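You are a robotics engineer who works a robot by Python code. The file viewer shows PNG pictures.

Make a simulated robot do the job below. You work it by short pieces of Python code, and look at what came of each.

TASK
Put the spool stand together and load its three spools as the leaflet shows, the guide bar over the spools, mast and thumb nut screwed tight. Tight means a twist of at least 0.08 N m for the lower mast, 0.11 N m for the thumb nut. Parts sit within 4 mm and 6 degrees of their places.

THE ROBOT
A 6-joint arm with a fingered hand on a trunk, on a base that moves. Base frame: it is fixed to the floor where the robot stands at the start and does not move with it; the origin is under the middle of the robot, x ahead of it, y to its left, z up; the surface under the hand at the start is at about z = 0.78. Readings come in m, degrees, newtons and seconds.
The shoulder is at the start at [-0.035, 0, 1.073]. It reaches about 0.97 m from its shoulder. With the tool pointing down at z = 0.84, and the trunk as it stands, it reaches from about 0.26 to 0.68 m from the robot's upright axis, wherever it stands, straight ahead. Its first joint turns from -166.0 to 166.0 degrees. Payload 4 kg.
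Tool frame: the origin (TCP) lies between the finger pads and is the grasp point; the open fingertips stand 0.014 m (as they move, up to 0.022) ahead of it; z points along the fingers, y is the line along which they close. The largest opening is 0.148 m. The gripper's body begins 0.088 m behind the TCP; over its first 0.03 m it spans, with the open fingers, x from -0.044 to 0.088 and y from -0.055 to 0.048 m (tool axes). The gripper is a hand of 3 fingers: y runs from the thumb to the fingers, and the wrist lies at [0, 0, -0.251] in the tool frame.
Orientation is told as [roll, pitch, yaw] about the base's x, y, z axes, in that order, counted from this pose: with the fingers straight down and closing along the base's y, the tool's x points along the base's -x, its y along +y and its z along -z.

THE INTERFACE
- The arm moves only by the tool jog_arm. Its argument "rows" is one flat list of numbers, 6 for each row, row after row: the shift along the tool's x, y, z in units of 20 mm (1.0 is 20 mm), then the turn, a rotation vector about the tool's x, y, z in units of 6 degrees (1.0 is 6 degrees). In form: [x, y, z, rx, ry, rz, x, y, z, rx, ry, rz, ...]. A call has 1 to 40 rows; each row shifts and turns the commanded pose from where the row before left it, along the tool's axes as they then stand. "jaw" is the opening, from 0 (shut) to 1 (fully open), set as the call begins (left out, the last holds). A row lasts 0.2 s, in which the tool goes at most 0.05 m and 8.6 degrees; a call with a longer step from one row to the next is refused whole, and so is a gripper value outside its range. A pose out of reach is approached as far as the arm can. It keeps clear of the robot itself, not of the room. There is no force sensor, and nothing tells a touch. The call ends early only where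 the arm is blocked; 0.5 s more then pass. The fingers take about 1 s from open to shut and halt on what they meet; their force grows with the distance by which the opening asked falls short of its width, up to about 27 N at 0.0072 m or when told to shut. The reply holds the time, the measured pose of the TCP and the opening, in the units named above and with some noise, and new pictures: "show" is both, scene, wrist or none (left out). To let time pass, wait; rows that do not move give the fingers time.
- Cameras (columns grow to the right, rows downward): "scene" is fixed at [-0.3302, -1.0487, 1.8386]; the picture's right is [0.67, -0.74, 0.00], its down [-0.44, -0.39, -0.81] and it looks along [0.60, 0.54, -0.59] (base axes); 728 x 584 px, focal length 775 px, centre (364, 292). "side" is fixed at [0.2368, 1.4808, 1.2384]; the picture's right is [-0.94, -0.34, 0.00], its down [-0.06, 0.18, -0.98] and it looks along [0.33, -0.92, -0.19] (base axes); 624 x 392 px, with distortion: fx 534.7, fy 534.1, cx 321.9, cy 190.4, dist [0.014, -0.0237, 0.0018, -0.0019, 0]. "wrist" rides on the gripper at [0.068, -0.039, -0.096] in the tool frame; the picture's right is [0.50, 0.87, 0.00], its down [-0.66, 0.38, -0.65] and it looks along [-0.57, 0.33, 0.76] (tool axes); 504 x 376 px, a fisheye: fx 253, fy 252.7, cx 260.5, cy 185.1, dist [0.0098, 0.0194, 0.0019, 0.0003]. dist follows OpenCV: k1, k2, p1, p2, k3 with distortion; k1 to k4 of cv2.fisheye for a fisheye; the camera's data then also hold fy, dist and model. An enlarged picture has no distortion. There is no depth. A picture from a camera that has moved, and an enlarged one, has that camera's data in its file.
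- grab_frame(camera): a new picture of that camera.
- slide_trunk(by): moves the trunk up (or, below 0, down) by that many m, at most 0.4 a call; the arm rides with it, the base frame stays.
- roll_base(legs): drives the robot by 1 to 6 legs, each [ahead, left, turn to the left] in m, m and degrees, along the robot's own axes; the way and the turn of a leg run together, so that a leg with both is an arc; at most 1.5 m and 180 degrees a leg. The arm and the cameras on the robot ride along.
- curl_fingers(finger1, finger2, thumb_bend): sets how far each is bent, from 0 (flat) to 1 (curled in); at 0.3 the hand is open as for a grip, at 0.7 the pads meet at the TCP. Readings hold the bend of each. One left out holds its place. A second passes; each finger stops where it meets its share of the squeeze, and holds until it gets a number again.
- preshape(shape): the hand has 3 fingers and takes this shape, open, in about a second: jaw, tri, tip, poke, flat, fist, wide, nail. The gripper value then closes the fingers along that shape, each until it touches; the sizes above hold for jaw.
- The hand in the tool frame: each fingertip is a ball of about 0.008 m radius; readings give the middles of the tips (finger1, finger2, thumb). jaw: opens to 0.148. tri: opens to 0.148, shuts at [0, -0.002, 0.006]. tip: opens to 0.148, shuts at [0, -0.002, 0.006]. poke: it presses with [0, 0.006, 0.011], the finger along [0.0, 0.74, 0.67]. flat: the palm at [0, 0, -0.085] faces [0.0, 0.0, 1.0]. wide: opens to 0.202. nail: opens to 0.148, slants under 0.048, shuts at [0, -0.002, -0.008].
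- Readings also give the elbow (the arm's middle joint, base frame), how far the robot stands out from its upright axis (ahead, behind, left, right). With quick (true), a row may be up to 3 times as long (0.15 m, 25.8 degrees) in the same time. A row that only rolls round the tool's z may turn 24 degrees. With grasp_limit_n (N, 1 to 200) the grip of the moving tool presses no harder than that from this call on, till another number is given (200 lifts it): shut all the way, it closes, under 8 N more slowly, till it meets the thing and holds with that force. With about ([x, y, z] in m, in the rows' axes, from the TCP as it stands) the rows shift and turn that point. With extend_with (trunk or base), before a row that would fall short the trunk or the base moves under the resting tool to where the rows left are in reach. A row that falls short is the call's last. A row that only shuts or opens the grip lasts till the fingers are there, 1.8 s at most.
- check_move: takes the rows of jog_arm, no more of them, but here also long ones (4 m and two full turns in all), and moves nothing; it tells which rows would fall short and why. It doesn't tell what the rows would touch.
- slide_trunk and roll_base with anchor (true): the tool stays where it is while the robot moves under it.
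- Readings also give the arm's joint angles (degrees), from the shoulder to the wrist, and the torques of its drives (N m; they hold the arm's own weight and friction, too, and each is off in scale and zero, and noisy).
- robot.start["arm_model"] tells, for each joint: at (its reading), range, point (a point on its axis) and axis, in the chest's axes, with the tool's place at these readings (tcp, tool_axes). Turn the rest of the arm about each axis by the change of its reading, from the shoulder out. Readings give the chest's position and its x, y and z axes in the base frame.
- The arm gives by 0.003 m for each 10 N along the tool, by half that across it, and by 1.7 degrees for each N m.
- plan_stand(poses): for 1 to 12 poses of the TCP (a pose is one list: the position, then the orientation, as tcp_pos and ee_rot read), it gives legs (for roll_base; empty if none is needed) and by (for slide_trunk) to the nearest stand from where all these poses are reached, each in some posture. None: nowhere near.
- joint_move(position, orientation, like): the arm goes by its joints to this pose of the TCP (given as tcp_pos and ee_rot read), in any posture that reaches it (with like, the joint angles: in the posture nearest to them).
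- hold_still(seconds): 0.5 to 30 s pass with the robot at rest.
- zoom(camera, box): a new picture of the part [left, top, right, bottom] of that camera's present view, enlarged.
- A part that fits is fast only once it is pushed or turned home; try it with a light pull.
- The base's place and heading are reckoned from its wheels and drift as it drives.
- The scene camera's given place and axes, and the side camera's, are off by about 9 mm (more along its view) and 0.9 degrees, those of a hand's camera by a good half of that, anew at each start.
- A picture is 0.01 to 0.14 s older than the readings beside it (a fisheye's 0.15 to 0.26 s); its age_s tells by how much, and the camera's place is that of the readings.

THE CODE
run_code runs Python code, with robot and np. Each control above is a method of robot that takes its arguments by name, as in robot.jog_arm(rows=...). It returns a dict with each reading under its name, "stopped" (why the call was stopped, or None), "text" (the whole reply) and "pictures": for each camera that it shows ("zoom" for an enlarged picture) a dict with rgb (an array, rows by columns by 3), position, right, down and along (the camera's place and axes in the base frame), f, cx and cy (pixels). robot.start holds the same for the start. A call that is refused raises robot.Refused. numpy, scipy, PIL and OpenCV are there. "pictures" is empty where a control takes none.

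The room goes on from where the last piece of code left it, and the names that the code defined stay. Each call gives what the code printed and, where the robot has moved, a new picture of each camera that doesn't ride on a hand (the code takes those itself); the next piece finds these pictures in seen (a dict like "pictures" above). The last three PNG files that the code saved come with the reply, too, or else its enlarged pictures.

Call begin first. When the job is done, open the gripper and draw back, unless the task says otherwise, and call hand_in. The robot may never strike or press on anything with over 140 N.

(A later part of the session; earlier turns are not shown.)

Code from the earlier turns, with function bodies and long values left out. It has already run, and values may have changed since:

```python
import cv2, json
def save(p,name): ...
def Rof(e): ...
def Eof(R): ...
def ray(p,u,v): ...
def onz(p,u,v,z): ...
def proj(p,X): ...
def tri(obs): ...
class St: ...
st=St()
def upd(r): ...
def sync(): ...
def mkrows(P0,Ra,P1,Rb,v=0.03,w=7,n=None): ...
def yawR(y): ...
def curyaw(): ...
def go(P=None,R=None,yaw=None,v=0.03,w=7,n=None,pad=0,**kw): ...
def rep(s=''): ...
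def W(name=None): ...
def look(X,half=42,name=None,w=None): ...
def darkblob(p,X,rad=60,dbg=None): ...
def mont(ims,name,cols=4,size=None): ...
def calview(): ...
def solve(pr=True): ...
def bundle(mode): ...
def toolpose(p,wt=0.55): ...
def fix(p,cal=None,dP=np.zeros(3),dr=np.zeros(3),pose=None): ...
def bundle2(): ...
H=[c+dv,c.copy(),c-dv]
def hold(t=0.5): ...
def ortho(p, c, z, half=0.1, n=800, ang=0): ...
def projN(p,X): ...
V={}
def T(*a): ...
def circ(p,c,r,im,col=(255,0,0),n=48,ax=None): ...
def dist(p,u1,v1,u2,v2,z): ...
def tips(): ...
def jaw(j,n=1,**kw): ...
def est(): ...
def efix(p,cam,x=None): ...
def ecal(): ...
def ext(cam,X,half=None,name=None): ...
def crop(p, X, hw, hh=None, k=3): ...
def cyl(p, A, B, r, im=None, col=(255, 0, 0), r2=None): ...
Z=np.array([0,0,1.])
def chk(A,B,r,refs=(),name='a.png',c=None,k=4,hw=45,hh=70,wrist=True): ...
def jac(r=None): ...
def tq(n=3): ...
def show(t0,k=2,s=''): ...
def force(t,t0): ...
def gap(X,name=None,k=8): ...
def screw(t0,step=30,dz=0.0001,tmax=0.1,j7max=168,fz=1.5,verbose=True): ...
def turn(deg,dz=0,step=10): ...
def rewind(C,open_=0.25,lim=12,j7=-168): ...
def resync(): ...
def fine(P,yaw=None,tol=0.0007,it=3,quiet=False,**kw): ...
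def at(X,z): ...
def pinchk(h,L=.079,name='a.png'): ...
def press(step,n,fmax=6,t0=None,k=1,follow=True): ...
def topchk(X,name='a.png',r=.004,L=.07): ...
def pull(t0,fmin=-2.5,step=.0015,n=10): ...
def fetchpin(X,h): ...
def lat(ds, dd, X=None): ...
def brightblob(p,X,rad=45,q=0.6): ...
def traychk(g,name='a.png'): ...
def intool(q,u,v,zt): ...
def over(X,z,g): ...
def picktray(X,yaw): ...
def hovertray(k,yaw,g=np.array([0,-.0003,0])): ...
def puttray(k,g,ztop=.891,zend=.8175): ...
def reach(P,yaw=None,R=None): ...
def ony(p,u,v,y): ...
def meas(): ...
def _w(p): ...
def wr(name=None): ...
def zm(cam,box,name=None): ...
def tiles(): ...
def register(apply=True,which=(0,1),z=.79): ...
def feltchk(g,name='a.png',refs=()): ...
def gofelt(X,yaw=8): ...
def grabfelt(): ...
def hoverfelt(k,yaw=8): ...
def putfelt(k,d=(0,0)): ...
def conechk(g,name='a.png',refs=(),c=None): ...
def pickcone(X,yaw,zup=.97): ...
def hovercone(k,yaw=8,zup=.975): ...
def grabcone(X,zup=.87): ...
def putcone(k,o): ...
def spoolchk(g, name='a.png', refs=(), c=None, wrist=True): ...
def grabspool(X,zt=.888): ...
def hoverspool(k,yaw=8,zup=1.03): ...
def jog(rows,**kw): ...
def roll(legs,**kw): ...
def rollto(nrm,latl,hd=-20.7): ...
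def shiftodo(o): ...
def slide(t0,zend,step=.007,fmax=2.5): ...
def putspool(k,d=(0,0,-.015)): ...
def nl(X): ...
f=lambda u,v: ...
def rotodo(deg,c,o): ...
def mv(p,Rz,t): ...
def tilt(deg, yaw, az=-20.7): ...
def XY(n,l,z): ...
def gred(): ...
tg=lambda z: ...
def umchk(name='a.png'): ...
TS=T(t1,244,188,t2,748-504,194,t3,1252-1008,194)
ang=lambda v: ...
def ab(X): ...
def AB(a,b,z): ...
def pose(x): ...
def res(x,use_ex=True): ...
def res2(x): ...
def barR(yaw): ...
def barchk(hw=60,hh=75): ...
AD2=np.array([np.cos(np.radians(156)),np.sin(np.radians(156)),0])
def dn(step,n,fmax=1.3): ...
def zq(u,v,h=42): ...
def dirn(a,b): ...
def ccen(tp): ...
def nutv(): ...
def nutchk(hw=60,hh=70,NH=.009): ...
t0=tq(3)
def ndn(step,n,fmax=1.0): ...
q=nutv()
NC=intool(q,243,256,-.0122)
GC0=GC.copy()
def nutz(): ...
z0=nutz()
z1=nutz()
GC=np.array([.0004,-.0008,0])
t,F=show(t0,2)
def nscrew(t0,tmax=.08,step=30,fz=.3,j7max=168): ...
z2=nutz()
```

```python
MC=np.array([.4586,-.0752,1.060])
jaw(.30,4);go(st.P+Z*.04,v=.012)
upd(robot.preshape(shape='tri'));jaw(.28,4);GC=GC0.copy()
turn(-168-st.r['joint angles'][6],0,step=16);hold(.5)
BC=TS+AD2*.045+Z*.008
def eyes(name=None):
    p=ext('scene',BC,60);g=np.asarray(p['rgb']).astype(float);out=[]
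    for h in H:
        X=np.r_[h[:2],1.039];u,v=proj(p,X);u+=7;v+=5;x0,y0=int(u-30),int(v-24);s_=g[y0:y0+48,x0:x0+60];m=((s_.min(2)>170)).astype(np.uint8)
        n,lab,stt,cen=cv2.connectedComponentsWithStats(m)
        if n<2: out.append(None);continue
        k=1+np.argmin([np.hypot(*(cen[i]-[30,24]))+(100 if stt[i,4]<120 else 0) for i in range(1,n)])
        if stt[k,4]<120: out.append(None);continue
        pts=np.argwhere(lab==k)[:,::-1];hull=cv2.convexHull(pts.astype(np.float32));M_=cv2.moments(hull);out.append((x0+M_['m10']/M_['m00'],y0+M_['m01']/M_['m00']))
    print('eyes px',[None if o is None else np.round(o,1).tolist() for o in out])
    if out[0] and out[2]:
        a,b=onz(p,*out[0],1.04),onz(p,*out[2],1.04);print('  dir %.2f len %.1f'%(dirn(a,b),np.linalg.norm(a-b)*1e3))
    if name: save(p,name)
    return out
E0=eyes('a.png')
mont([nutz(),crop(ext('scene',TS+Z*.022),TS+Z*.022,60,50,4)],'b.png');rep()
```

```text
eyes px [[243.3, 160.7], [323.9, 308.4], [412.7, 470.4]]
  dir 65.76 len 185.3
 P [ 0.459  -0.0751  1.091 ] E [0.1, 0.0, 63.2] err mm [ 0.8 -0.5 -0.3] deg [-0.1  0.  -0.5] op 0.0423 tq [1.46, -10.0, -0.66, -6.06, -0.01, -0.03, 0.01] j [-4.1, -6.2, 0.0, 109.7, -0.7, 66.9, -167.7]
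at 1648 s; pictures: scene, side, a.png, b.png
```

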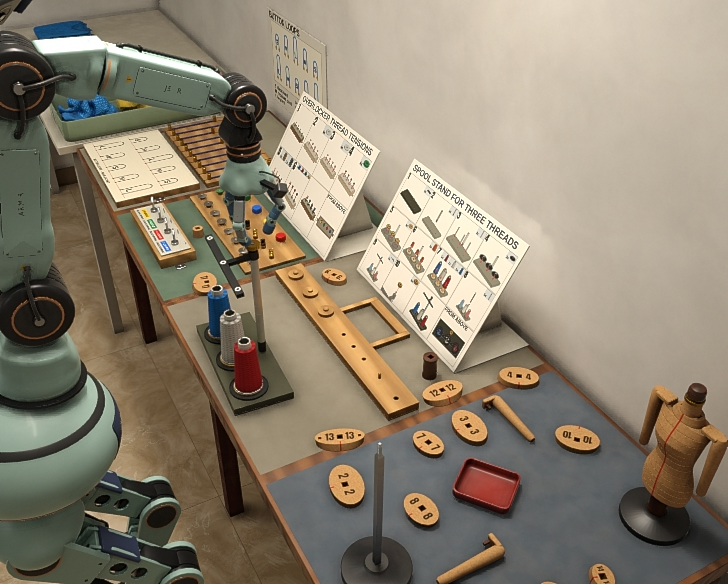

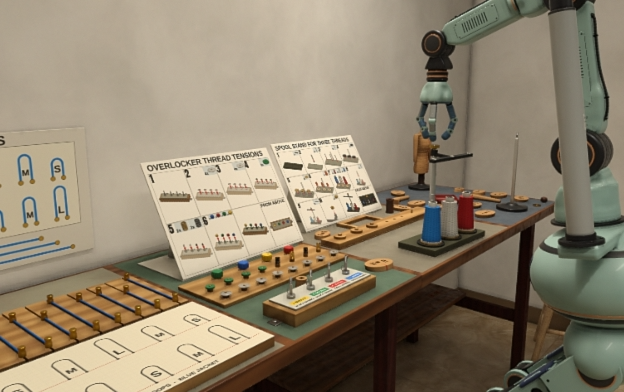

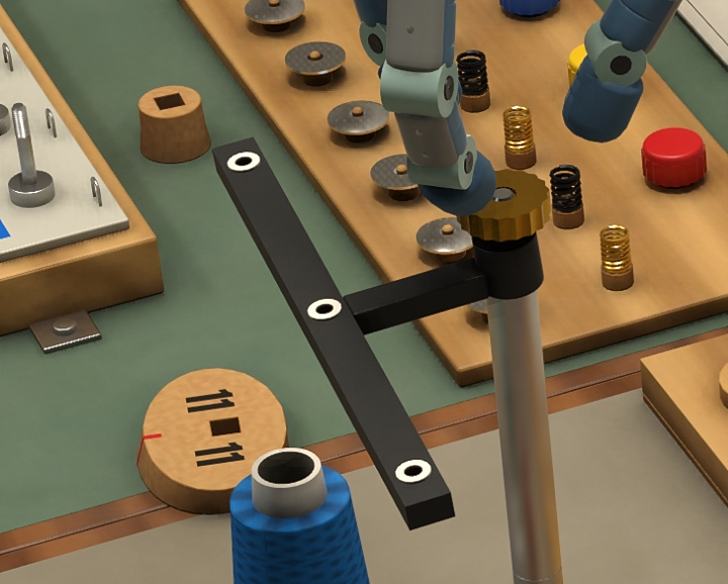

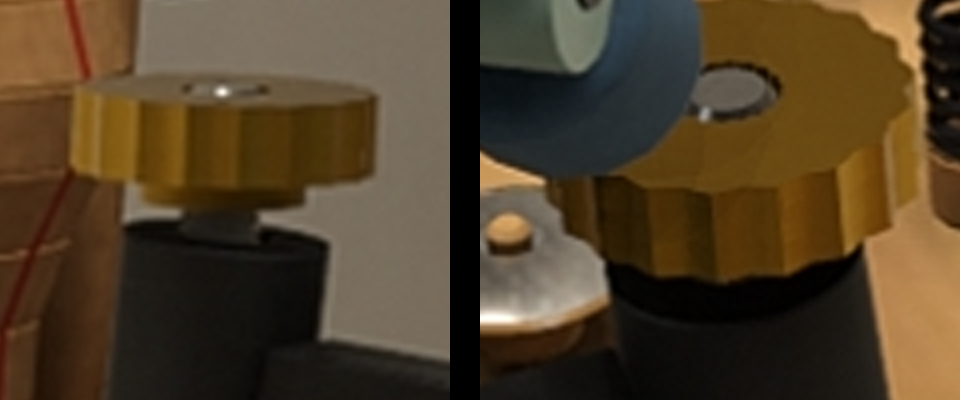

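```python
C=np.array([.4586,-.0752,1.0665])
fine(C-st.R@GC+Z*.001);go(st.P-Z*.001);t0=tq(3)
jaw(0,5,grasp_limit_n=8);t,F=show(t0,2,'grip');print(tips())
za=nutz()
done=nscrew(t0,tmax=.06)
print(done);zb=nutz();mont([za,zb,nutv()],'a.png');eyes();
```

```text
fine [ 0.4579 -0.0744  1.0675] err [-0.3  0.  -0.2] it 1 E [0.1, 0.0, 63.2]
grip cmd [ 0.4582 -0.0744  1.0667] P [ 0.4589 -0.0752  1.0666] yaw 63.0 F [-0.2  0.6 -0.2] dT [-0.07  -0.08  -0.002] op 0.0254
[[ 0.0177  0.0103  0.0065]
 [-0.0177  0.0096  0.0062]
 [ 0.0001 -0.0215  0.0049]]
 cmd [ 0.4586 -0.0742  1.0666] P [ 0.4583 -0.075   1.0662] yaw 33.0 F [ 0.3  0.6 -0.1] dT [-0.16   0.06  -0.017] op 0.0255
 cmd [ 0.4593 -0.0741  1.0665] P [ 0.459  -0.075   1.0657] yaw 3.1 F [ 0.1  0.4 -0. ] dT [-0.08   0.01  -0.027] op 0.0256
 cmd [ 0.4597 -0.0743  1.0663] P [ 0.4594 -0.0743  1.0657] yaw -26.7 F [-0.1 -0.7  0.7] dT [ 0.17   0.03  -0.007] op 0.0261
 cmd [ 0.4599 -0.0749  1.0663] P [ 0.4579 -0.0751  1.0651] yaw -57.0 F [ 0.2 -0.2  0.1] dT [ 0.05   0.09  -0.017] op 0.0261
 cmd [ 0.46   -0.0755  1.0661] P [ 0.4584 -0.0754  1.0649] yaw -87.2 F [-0.1 -0.5  0. ] dT [ 0.12   0.02  -0.017] op 0.0261
 cmd [ 0.4596 -0.0761  1.066 ] P [ 0.4586 -0.0761  1.0654] yaw -116.8 F [-0.2 -0.  -0.3] dT [ 0.03  -0.05  -0.017] op 0.026
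 cmd [ 0.4591 -0.0763  1.0658] P [ 0.4585 -0.0764  1.0648] yaw -146.8 F [-0.5  0.6 -0.2] dT [-0.11  -0.13  -0.007] op 0.0258
 cmd [ 0.4584 -0.0761  1.0656] P [ 0.4584 -0.0757  1.0654] yaw -176.8 F [-1.5  1.3 -2.4] dT [-0.15  -0.48  -0.027] op 0.0258
 cmd [ 0.4576 -0.0755  1.065 ] P [ 0.4578 -0.0758  1.0645] yaw -206.9 F [-0.1  1.   0.2] dT [-0.11  -0.09  -0.017] op 0.0257
 cmd [ 0.4573 -0.0748  1.0649] P [ 0.4574 -0.0753  1.0642] yaw -236.7 F [-0.1  0.2  0. ] dT [-0.02  -0.03  -0.027] op 0.0255
 cmd [ 0.4573 -0.0742  1.0648] P [ 0.458  -0.0743  1.0647] yaw -266.8 F [ 0.4  0.2 -0.1] dT [-0.04   0.09  -0.027] op 0.0258
 cmd [ 0.4575 -0.074   1.0647] P [ 0.4581 -0.0747  1.0647] yaw -272.9 F [ 0.3  0.3 -0. ] dT [-0.04   0.07   0.003] op 0.0258
False
eyes px [[243.7, 160.1], [322.8, 308.3], [409.6, 470.8]]
  dir 65.42 len 185.4
at 1679 s; pictures: scene, side, a.png
```

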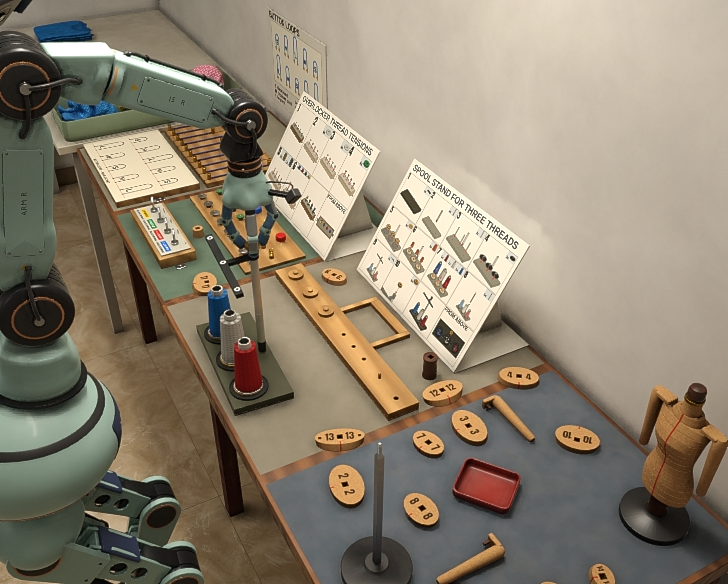

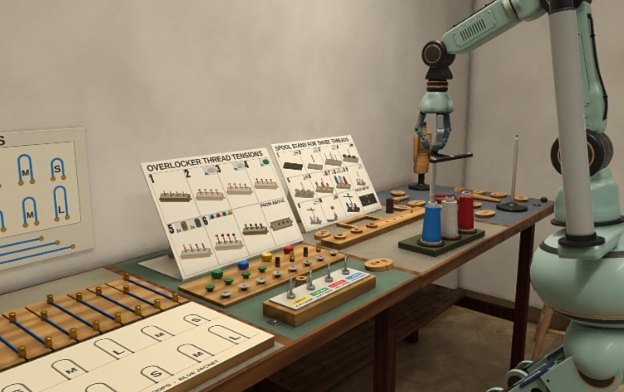

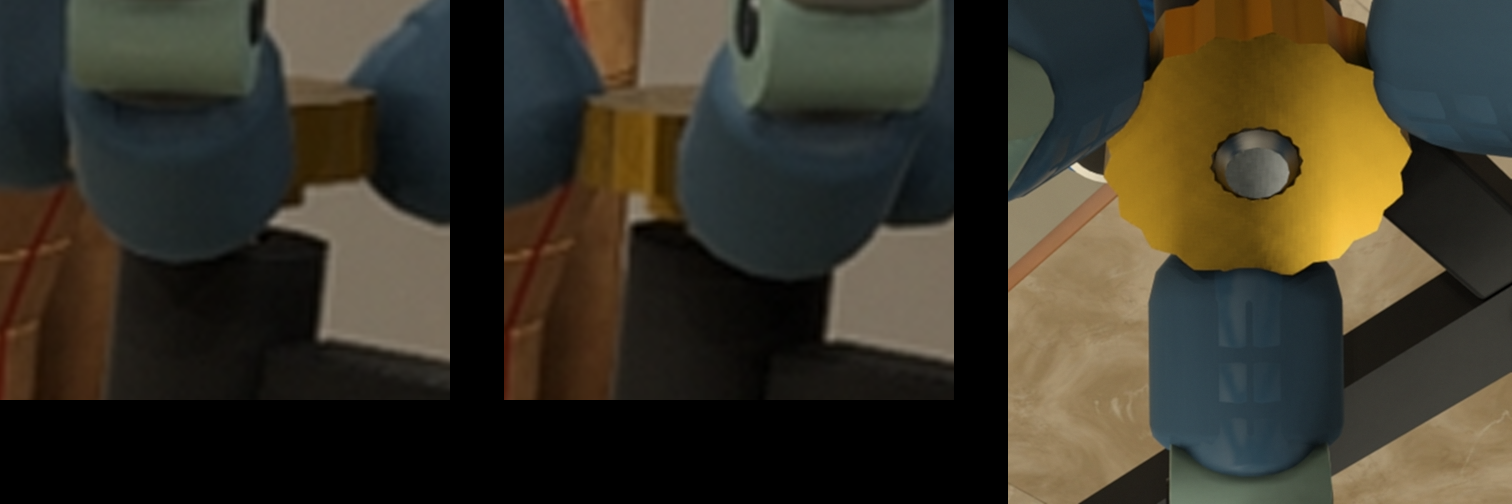

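```python
C=np.array([.4586,-.0751,1.0655])
t0=rewind(C,open_=.28,lim=10)
eyes()
for jm in(-78,12,72,120,168):
    done=nscrew(t0,tmax=.05,j7max=jm);e=eyes()
    if done or (e[2] and abs(e[2][0]-E0[2][0])>10): break
print(done);zb=nutz();mont([zb,nutv()],'a.png')
```

```text
fine [ 0.4579 -0.0743  1.0665] err [ 0.2 -0.1  0. ] it 1 E [0.0, 0.1, 63.3]
grip cmd [ 0.4577 -0.0743  1.0655] P [ 0.4568 -0.0745  1.0647] yaw 63.0 F [-0.1 -0.2 -0.1] dT [ 0.08 -0.02  0.01] op 0.0247
eyes px [[244.5, 159.5], [323.3, 307.4], [409.9, 469.6]]
  dir 65.39 len 185.0
 cmd [ 0.4582 -0.074   1.0653] P [ 0.4569 -0.074   1.0655] yaw 33.1 F [-0.7 -0.5  0.1] dT [ 0.18 -0.14 -0.02] op 0.0246
 cmd [ 0.4585 -0.0742  1.0652] P [ 0.4576 -0.0743  1.0649] yaw 3.0 F [-1.  -0.7  0.2] dT [ 0.25 -0.23  0.  ] op 0.0239
 cmd [ 0.4587 -0.0747  1.0651] P [ 0.459  -0.0737  1.0654] yaw -26.6 F [-2.  -1.  -1.5] dT [ 0.37 -0.45 -0.01] op 0.0236
eyes px [[246.5, 158.5], [324.8, 306.4], [410.9, 469.0]]
  dir 65.27 len 185.2
 cmd [ 0.4585 -0.0754  1.0647] P [ 0.4595 -0.0749  1.0643] yaw -56.8 F [-0.9  1.3 -0. ] dT [-0.21 -0.31 -0.02] op 0.0245
 cmd [ 0.4582 -0.0756  1.0645] P [ 0.4591 -0.0752  1.0645] yaw -86.8 F [-0.1  3.7 -0.5] dT [-0.76 -0.24  0.01] op 0.0243
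 cmd [ 0.4579 -0.0755  1.0643] P [ 0.4584 -0.0748  1.0652] yaw -116.7 F [ 0.6  0.5 -0.1] dT [-0.09  0.11 -0.01] op 0.0232
eyes px [[245.5, 159.2], [323.3, 308.0], [408.9, 471.7]]
  dir 65.11 len 186.0
 cmd [ 0.4576 -0.0756  1.0641] P [ 0.4586 -0.0759  1.0652] yaw -146.9 F [2.2 1.4 0.1] dT [-0.39  0.45 -0.02] op 0.0234
 cmd [ 0.4576 -0.0752  1.064 ] P [ 0.4587 -0.0745  1.0646] yaw -176.5 F [ 0.4 -0.5 -0. ] dT [ 0.08  0.1  -0.03] op 0.0234
eyes px [[245.0, 159.1], [322.3, 307.5], [407.4, 470.4]]
  dir 65.08 len 185.4
 cmd [ 0.4573 -0.075   1.0638] P [ 0.4581 -0.0754  1.0641] yaw -206.7 F [ 0.5 -0.8 -0.3] dT [ 0.23  0.18 -0.02] op 0.0241
 cmd [ 0.4572 -0.075   1.0637] P [ 0.4569 -0.0754  1.0647] yaw -224.5 F [ 0.1 -0.7 -0.1] dT [0.15 0.07 0.  ] op 0.0241
eyes px [[245.4, 158.6], [322.5, 306.9], [407.1, 469.7]]
  dir 65.04 len 185.2
 cmd [ 0.4572 -0.0746  1.0635] P [ 0.4571 -0.0748  1.0642] yaw -254.7 F [-0.1 -2.4 -0.5] dT [ 0.55  0.13 -0.01] op 0.0244
 cmd [ 0.4572 -0.0749  1.0633] P [ 0.4568 -0.0754  1.0647] yaw -272.8 F [-0.9 -1.   0.6] dT [ 0.29 -0.14  0.  ] op 0.0245
eyes px [[246.4, 158.0], [323.0, 306.1], [407.3, 468.6]]
  dir 64.97 len 184.9
False
at 1721 s; pictures: scene, side, a.png
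```

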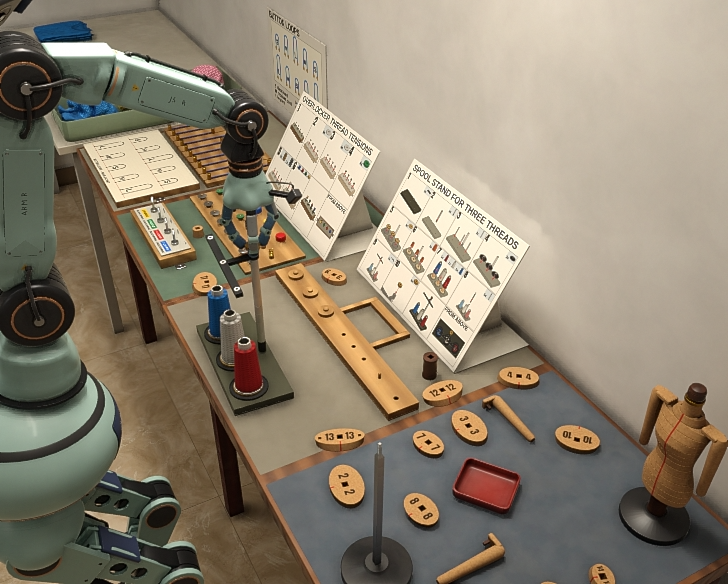

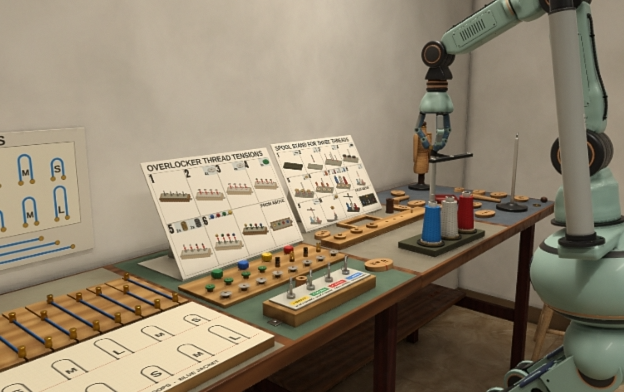

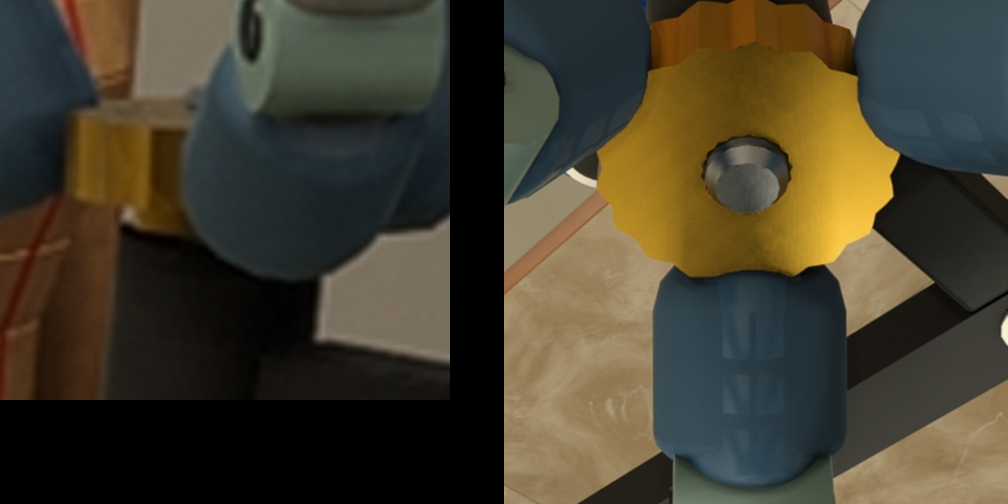

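```python
C=np.array([.4586,-.0751,1.0643])
t0=rewind(C,open_=.28,lim=12)
def edir():
    import io,contextlib
    with contextlib.redirect_stdout(io.StringIO()): e=eyes()
    p=V.get('ep') or V.setdefault('ep',ext('scene',BC,60))
    if e[0] and e[2]: return dirn(onz(p,*e[0],1.04),onz(p,*e[2],1.04)),e
    return None,e
d0,_=edir();print(d0)
for i in range(22):
    turn(15,.00005,step=5);t=tq(2);F=force(t,t0);d,e=edir()
    print('j7 %.0f'%st.r['joint angles'][6],'T %.3f'%(t[6]-t0[6]),np.round(F,1),'dir',None if d is None else round(d,2),None if e[1] is None else np.round(e[1],1))
    if t[6]-t0[6]>.04 or (d is not None and abs(d-d0)>.8): break
    go(st.P+np.clip(np.array([F[0]/5,F[1]/5,(F[2]-.3)/6]),-.5,.5)*1e-3)
mont([nutz(),nutv()],'a.png')
```

```text
fine [ 0.4579 -0.0743  1.0653] err [-0.1 -0.1 -0.3] it 1 E [-0.2, 0.0, 63.6]
grip cmd [ 0.458  -0.0742  1.0646] P [ 0.4591 -0.0744  1.0648] yaw 63.3 F [-0.2 -0.3 -1.6] dT [ 0.073 -0.02   0.003] op 0.0245
64.90597155268667
j7 -153 T -0.012 [-0.3 -0.5 -0.8] dir 64.85 [323.1 306.1]
j7 -138 T 0.018 [-0.2 -0.4 -0.2] dir 64.8 [323.2 306.1]
j7 -122 T -0.012 [-0.1 -0.5 -0.2] dir 64.76 [323.1 306.1]
j7 -108 T -0.002 [-0.6 -0.4 -0.2] dir 64.7 [323.8 305.6]
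j7 -92 T 0.023 [-2.3 -1.7 -0.2] dir 64.51 [323.6 305.1]
j7 -78 T 0.023 [-2.5 -1.5 -0.1] dir 64.16 [323.4 304.1]
j7 -63 T -0.007 [-0.5 -0.5  0. ] dir 63.8 [322.5 303.5]
at 1754 s; pictures: scene, side, a.png
```

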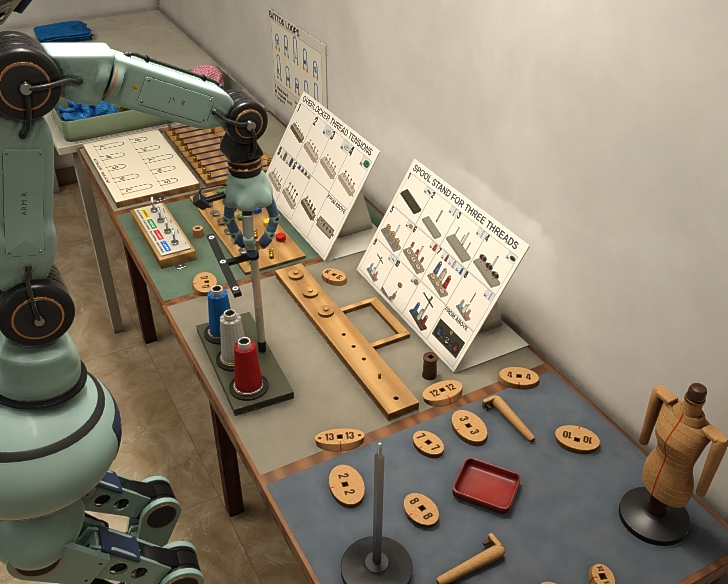

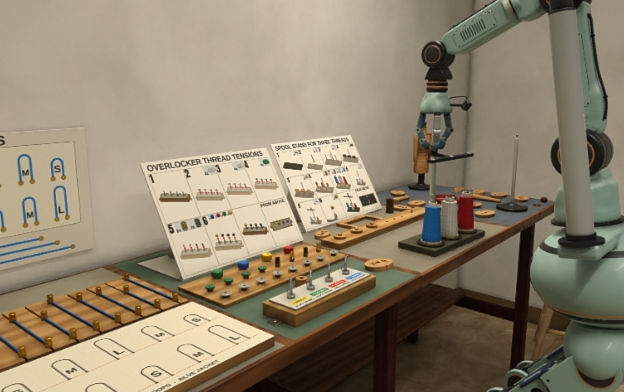

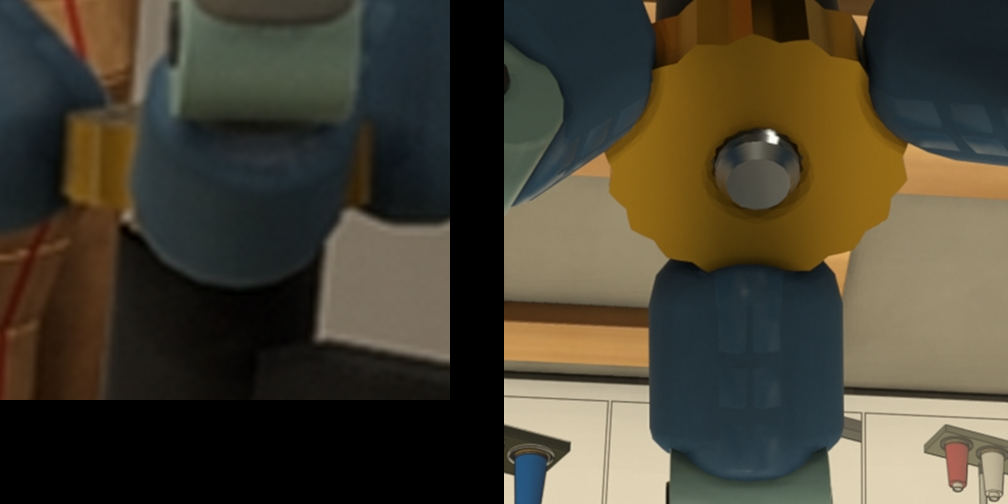

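```python
for i in range(15):
    turn(15,.00005,step=5);t=tq(2);F=force(t,t0);d,e=edir()
    print('j7 %.0f'%st.r['joint angles'][6],'T %.3f'%(t[6]-t0[6]),np.round(F,1),'dir',None if d is None else round(d,2),None if e[1] is None else np.round(e[1],1))
    if t[6]-t0[6]>.035 or (d is not None and abs(d-d0)>6): break
    go(st.P+np.clip(np.array([F[0]/5,F[1]/5,(F[2]-.3)/6]),-.5,.5)*1e-3)
mont([nutz(),nutv()],'a.png');eyes('b.png');
```

```text
j7 -48 T -0.002 [-1.5  0.1 -1.3] dir 63.37 [323.2 302.5]
j7 -33 T 0.018 [-2.4  0.6 -0.1] dir 63.01 [323.1 301.1]
j7 -18 T 0.013 [-0.3  0.5  1.7] dir 62.81 [322.1 301.2]
j7 -3 T 0.018 [-0.2  0.4  0.1] dir 62.79 [322.2 301. ]
j7 12 T 0.008 [-0.4  0.4 -0.3] dir 62.71 [322.1 300.1]
j7 27 T -0.007 [-1.8  2.1  0.1] dir 62.65 [322.7 299.7]
j7 42 T 0.018 [ 1.3  2.  -0.2] dir 62.64 [321.4 300.4]
j7 57 T -0.007 [ 0.5  1.4 -0.1] dir 62.55 [321.5 299.5]
j7 72 T 0.023 [ 1.9  2.1 -0.6] dir 62.52 [320.7 299.4]
j7 86 T 0.018 [1.7 2.1 0.3] dir 62.48 [320.8 298.9]
j7 102 T -0.002 [0.6 0.2 0.1] dir 62.43 [320.  297.9]
j7 117 T 0.008 [ 1.5 -0.9  0.2] dir 62.4 [319.1 297.1]
j7 132 T -0.012 [0.5 0.1 0.2] dir 62.31 [319.8 296.7]
j7 148 T 0.023 [ 1.8 -2.5 -0.4] dir 62.31 [318.7 295.5]
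j7 162 T 0.023 [ 2.4 -1.2  0.4] dir 62.23 [318.8 295.2]
eyes px [[261.5, 146.1], [319.0, 295.1], [392.7, 458.7]]
  dir 62.23 len 183.8
at 1790 s; pictures: scene, side, a.png, b.png
```

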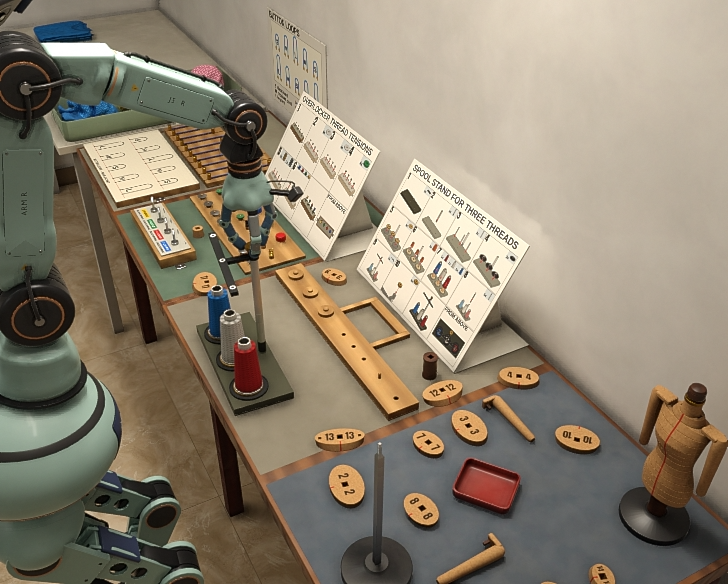

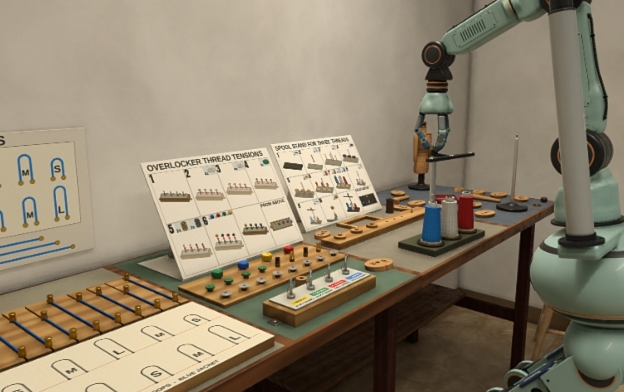

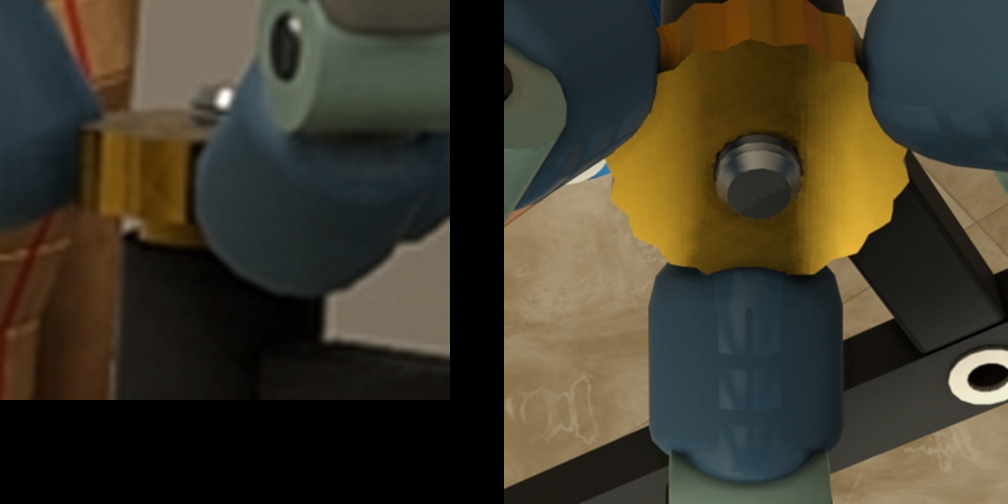

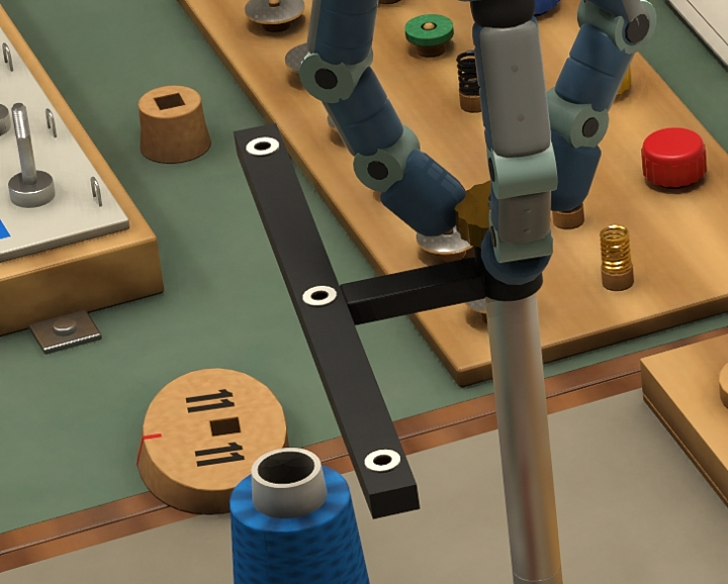

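```python
jaw(.28,4);go(st.P+Z*.05,v=.015)
TOPV=np.r_[(H[1]+AD2*.035)[:2],1.125]
print(reach(TOPV,yaw=-234)[:80])
go(TOPV,yaw=-234,v=.02);hold(1)
def topview():
    w=W('a.png');ims=[];
    for k,X in(('e0',np.r_[H[0][:2],1.042]),('e2',np.r_[H[2][:2],1.042]),('p0',np.r_[H[0][:2],.918]),('p2',np.r_[H[2][:2],.918])):
        V[k]=look(X,42,None,w);ims.append(V[k])
    mont(ims,'b.png',cols=2)
topview();eyes();
```

```text
every row is in reach
fingertips at the last pose, as now bent (base frame): [[0
eyes px [None, [320.3, 294.2], [393.2, 458.1]]
at 1796 s; pictures: scene, side, a.png, b.png
```

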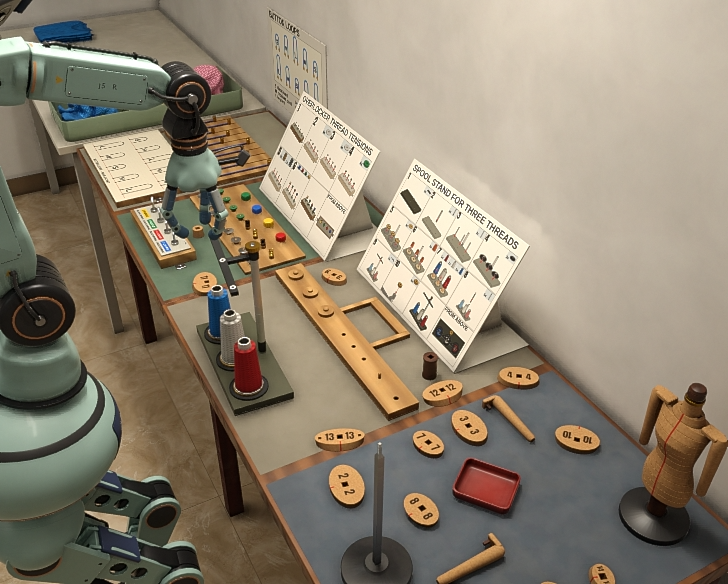

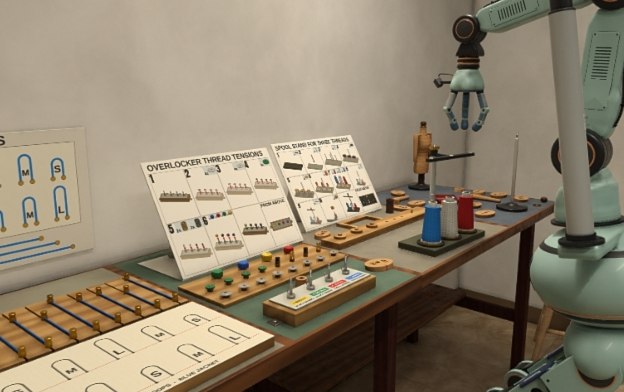

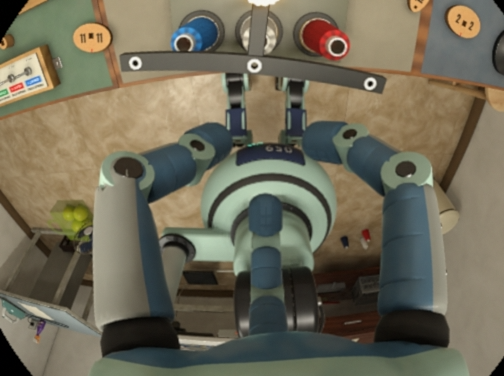

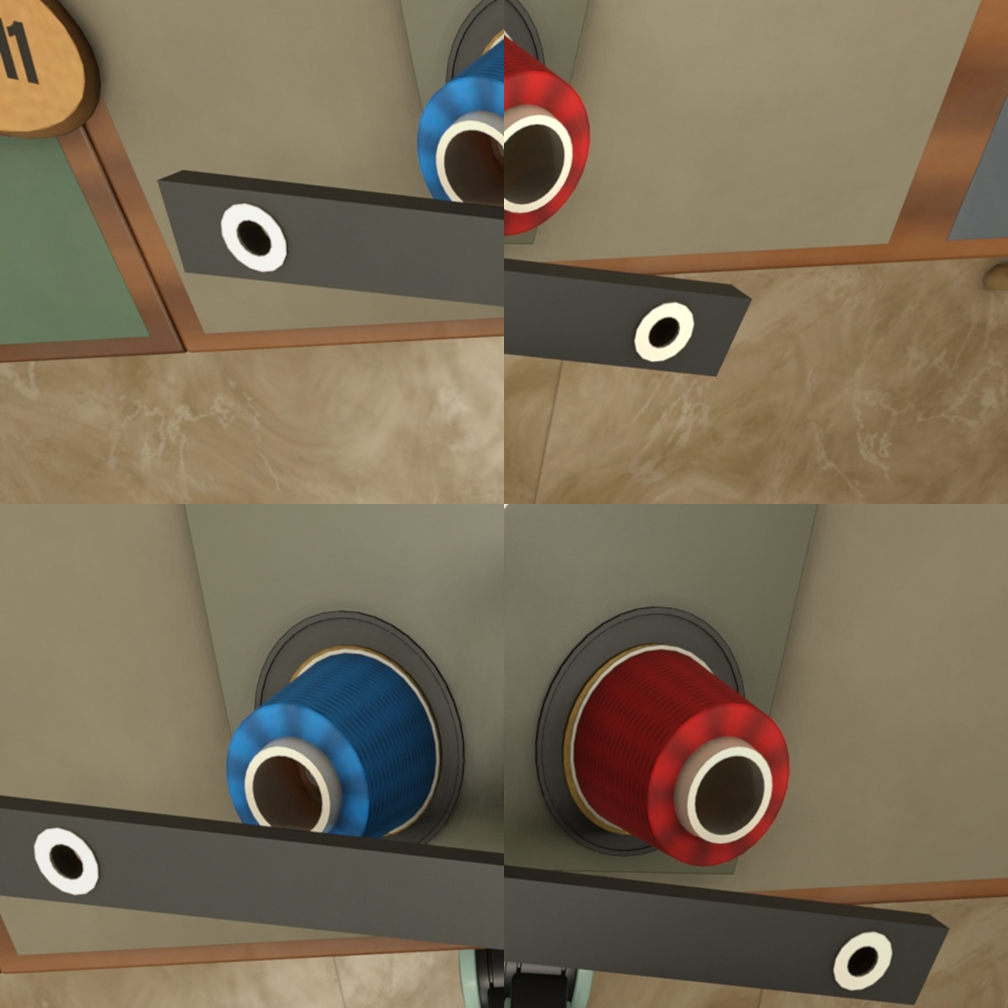

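```python
p0=onz(V['p0'],287,792-504,.918);p2=onz(V['p2'],730-504,795-504,.918)
e0=onz(V['e0'],254,238,1.0415);e2=onz(V['e2'],664-504,332,1.0415)
print(p0,p2,dirn(p0,p2),np.linalg.norm(p0-p2));print(e0,e2,dirn(e0,e2),np.linalg.norm(e0-e2))
bd=(e0-e2)/np.linalg.norm(e0-e2);ad=np.array([-bd[1],bd[0],0]);em=(e0+e2)/2
CP=em+bd*.072-ad*.007     # point on the bar's inner face
go(st.P+Z*0,yaw=-174,v=.02)
tp=tips();print(tp)
k=int(np.argmin([(st.R@t)@ad for t in tp]));print(k,(st.R@tp[k]))
TG=CP-ad*(.008+.005);TG[2]=1.0375
PP=TG-st.R@tp[k];print(PP,reach(PP)[:60])
go(np.r_[PP[:2],1.09],v=.02);fine(PP+Z*.018)
W('a.png');P,R=est();mont([ext('scene',P,50),ext('side',P,40)],'b.png')
```

```text
[0.4412 0.0301 0.918 ] [ 0.3657 -0.1376  0.918 ] 65.74807835116079 0.18386430586944139
[0.4499 0.032  1.0415] [ 0.3623 -0.1274  1.0415] 61.206563972363526 0.1818968475904537
[[ 0.0246  0.0131  0.0053]
 [-0.0249  0.0142  0.0061]
 [-0.0004 -0.0288  0.0052]]
0 [ 0.0258 -0.0105 -0.0053]
[0.4325 0.0162 1.0428] every row is in reach
fingertips at the last pose, as now be
fine [0.4325 0.0162 1.0608] err [-0.1 -0.1  0.2] it 1 E [0.2, -0.1, -168.8]
at 1802 s; pictures: scene, side, a.png, b.png
```

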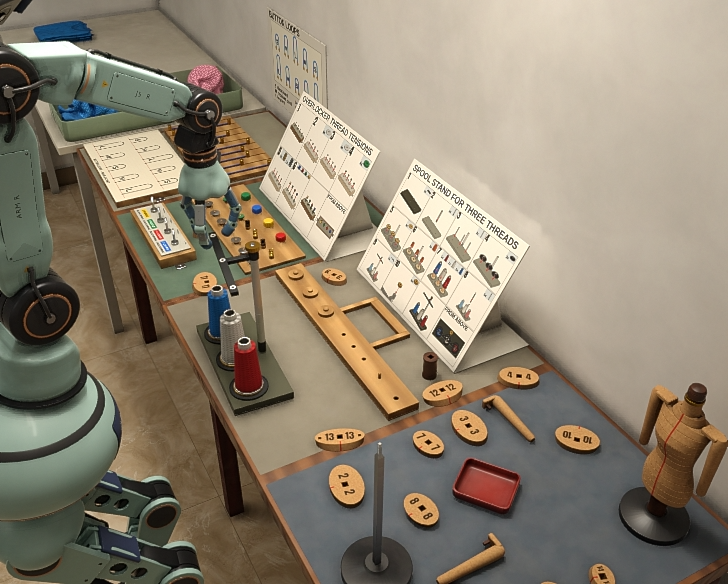

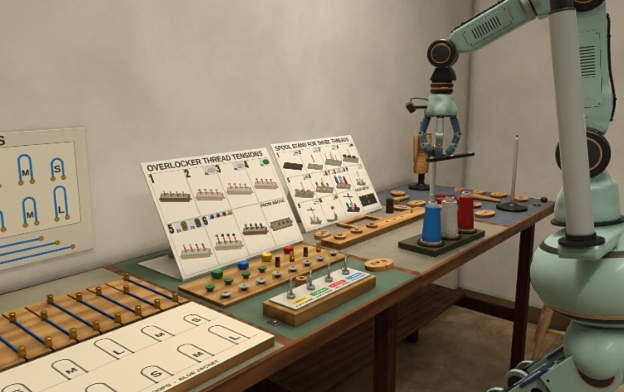

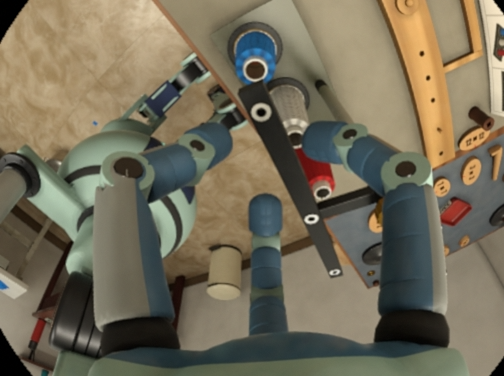

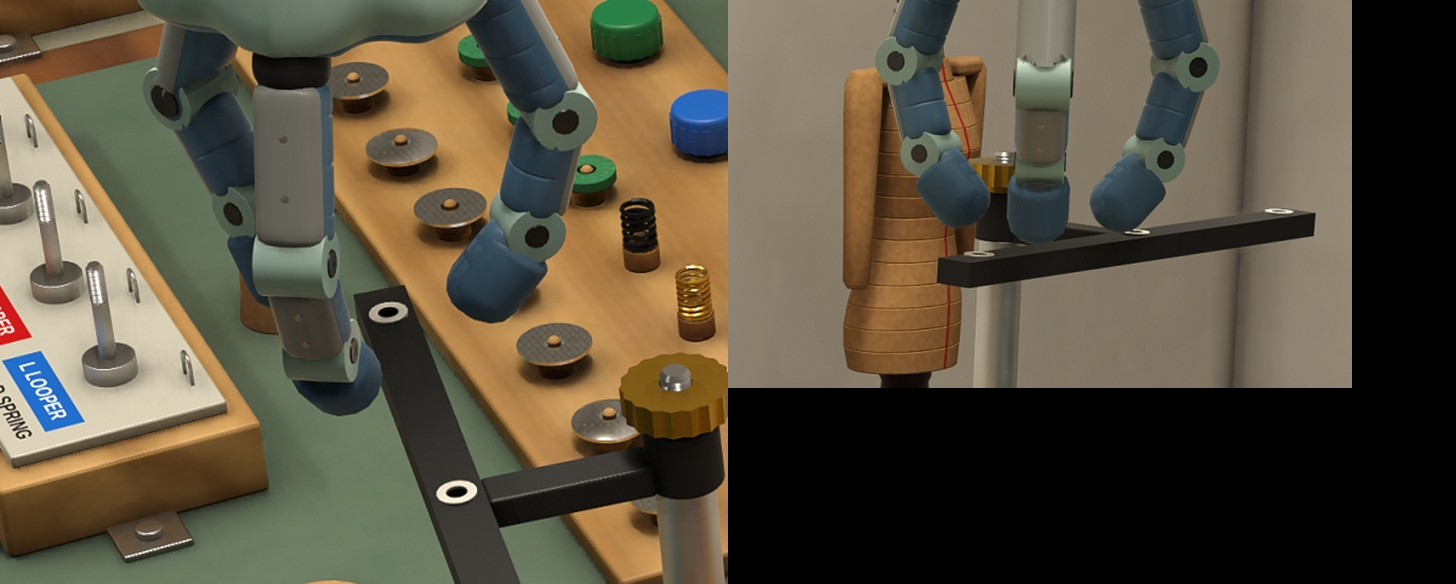

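```python
go(PP-Z*.0015,v=.008);t0=tq(3)
import io,contextlib
def eq():
    with contextlib.redirect_stdout(io.StringIO()): return eyes()
p=V['ep']
def edir2(e): return dirn(onz(p,*e[1],1.04),onz(p,*e[2],1.04)) if e[1] and e[2] else None
e=eq();print(e,edir2(e))
for i in range(12):
    go(st.P+AD2*(.002 if i<2 else .001));t=tq(1);F=force(t,t0);e=eq()
    print(i,np.round(F,1),[None if o is None else np.round(o,1).tolist() for o in e],edir2(e))
    if np.hypot(*F[:2])>2.5 or (e[2] and e[2][0]>417): break
W('a.png');eyes('b.png');
```

```text
[None, (320.1618018018018, 294.23135135135135), (393.17641597028785, 458.0547818012999)] 62.97659245266576
0 [-0.1 -0.   0.2] [None, [320.2, 294.2], [393.2, 458.1]] 62.97599222870574
1 [-0.2 -0.1  0.3] [None, [320.2, 294.2], [393.2, 458.1]] 62.97431088675633
2 [-0.2  0.2  0. ] [None, [320.2, 294.2], [393.2, 458.1]] 62.97402765748771
3 [-0.2  0.2  0.2] [None, [320.2, 294.2], [393.2, 458.1]] 62.97431088675633
4 [-0.3 -0.   0.3] [None, [320.1, 294.3], [393.4, 458.4]] 62.994534741602216
5 [-0.2  0.1  0.3] [None, [320.1, 295.3], [394.4, 459.5]] 63.16205669346364
6 [-0.1 -0.   0.5] [None, [320.5, 297.0], [397.1, 460.4]] 63.611317508018146
7 [-0.1  0.   0.5] [None, [320.8, 297.9], [398.9, 460.8]] 63.91084124353186
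8 [-0.4 -0.1  0.4] [None, [321.3, 299.7], [402.2, 461.8]] 64.44580723673396
9 [-0.3 -0.   0.5] [None, [321.6, 300.7], [404.8, 462.0]] 64.9002664921756
10 [-0.3  0.   0.7] [None, [322.5, 302.2], [411.4, 462.9]] 65.89838984278943
11 [-0.2 -0.   0.7] [None, [322.8, 303.0], [414.6, 462.9]] 66.44741977810314
eyes px [None, [323.0, 303.1], [414.6, 462.9]]
at 1815 s; pictures: scene, side, a.png, b.png
```

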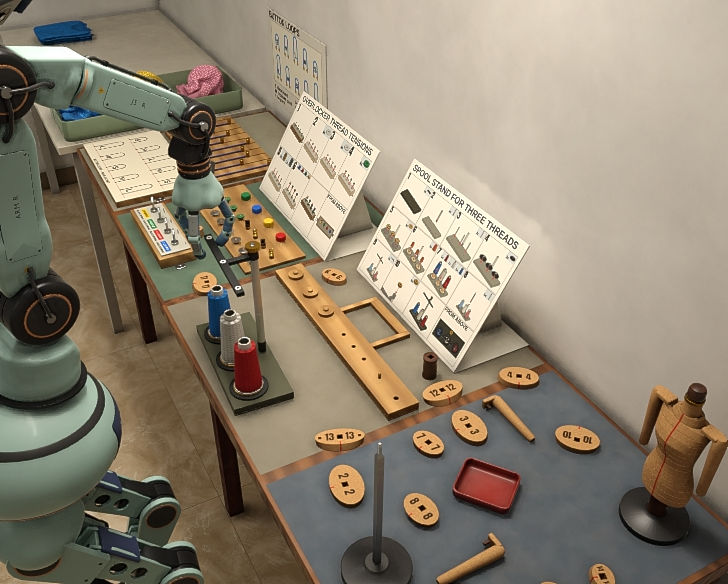

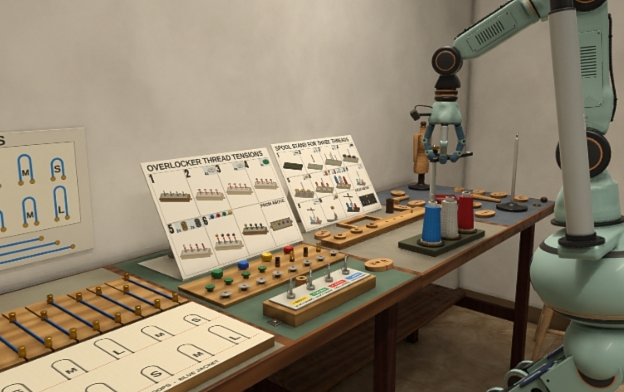

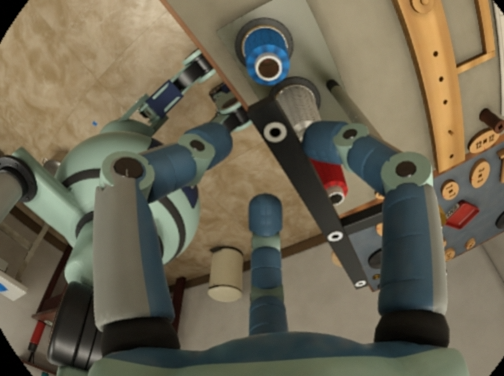

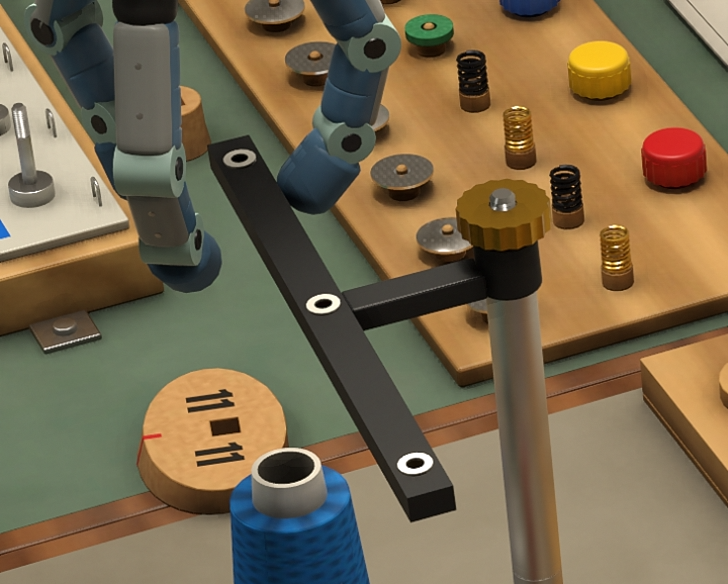

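```python
print(dirn(onz(p,239.5,158,1.04),onz(p,414.6,462.9,1.04)))
for i in range(6):
    go(st.P+AD2*.0007);t=tq(1);F=force(t,t0);e=eq()
    print(i,np.round(F,1),[None if o is None else np.round(o,1).tolist() for o in e],edir2(e))
    if np.hypot(*F[:2])>2.5 or edir2(e)>67.6: break
go(st.P-AD2*.005);go(st.P+Z*.03,v=.01);go(st.P+Z*.04)
go(TOPV,yaw=-234,v=.02);hold(1);topview();eyes();
```

```text
66.46138503250666
0 [-0.4  0.   0.6] [None, [323.6, 304.8], [420.6, 463.1]] 67.46357806897535
1 [-0.3  0.1  1. ] [None, [323.8, 305.8], [424.0, 463.4]] 68.06270572867693
eyes px [[229.8, 162.3], [323.8, 304.7], [421.9, 462.2]]
  dir 68.20 len 183.4
at 1823 s; pictures: scene, side, a.png, b.png
```

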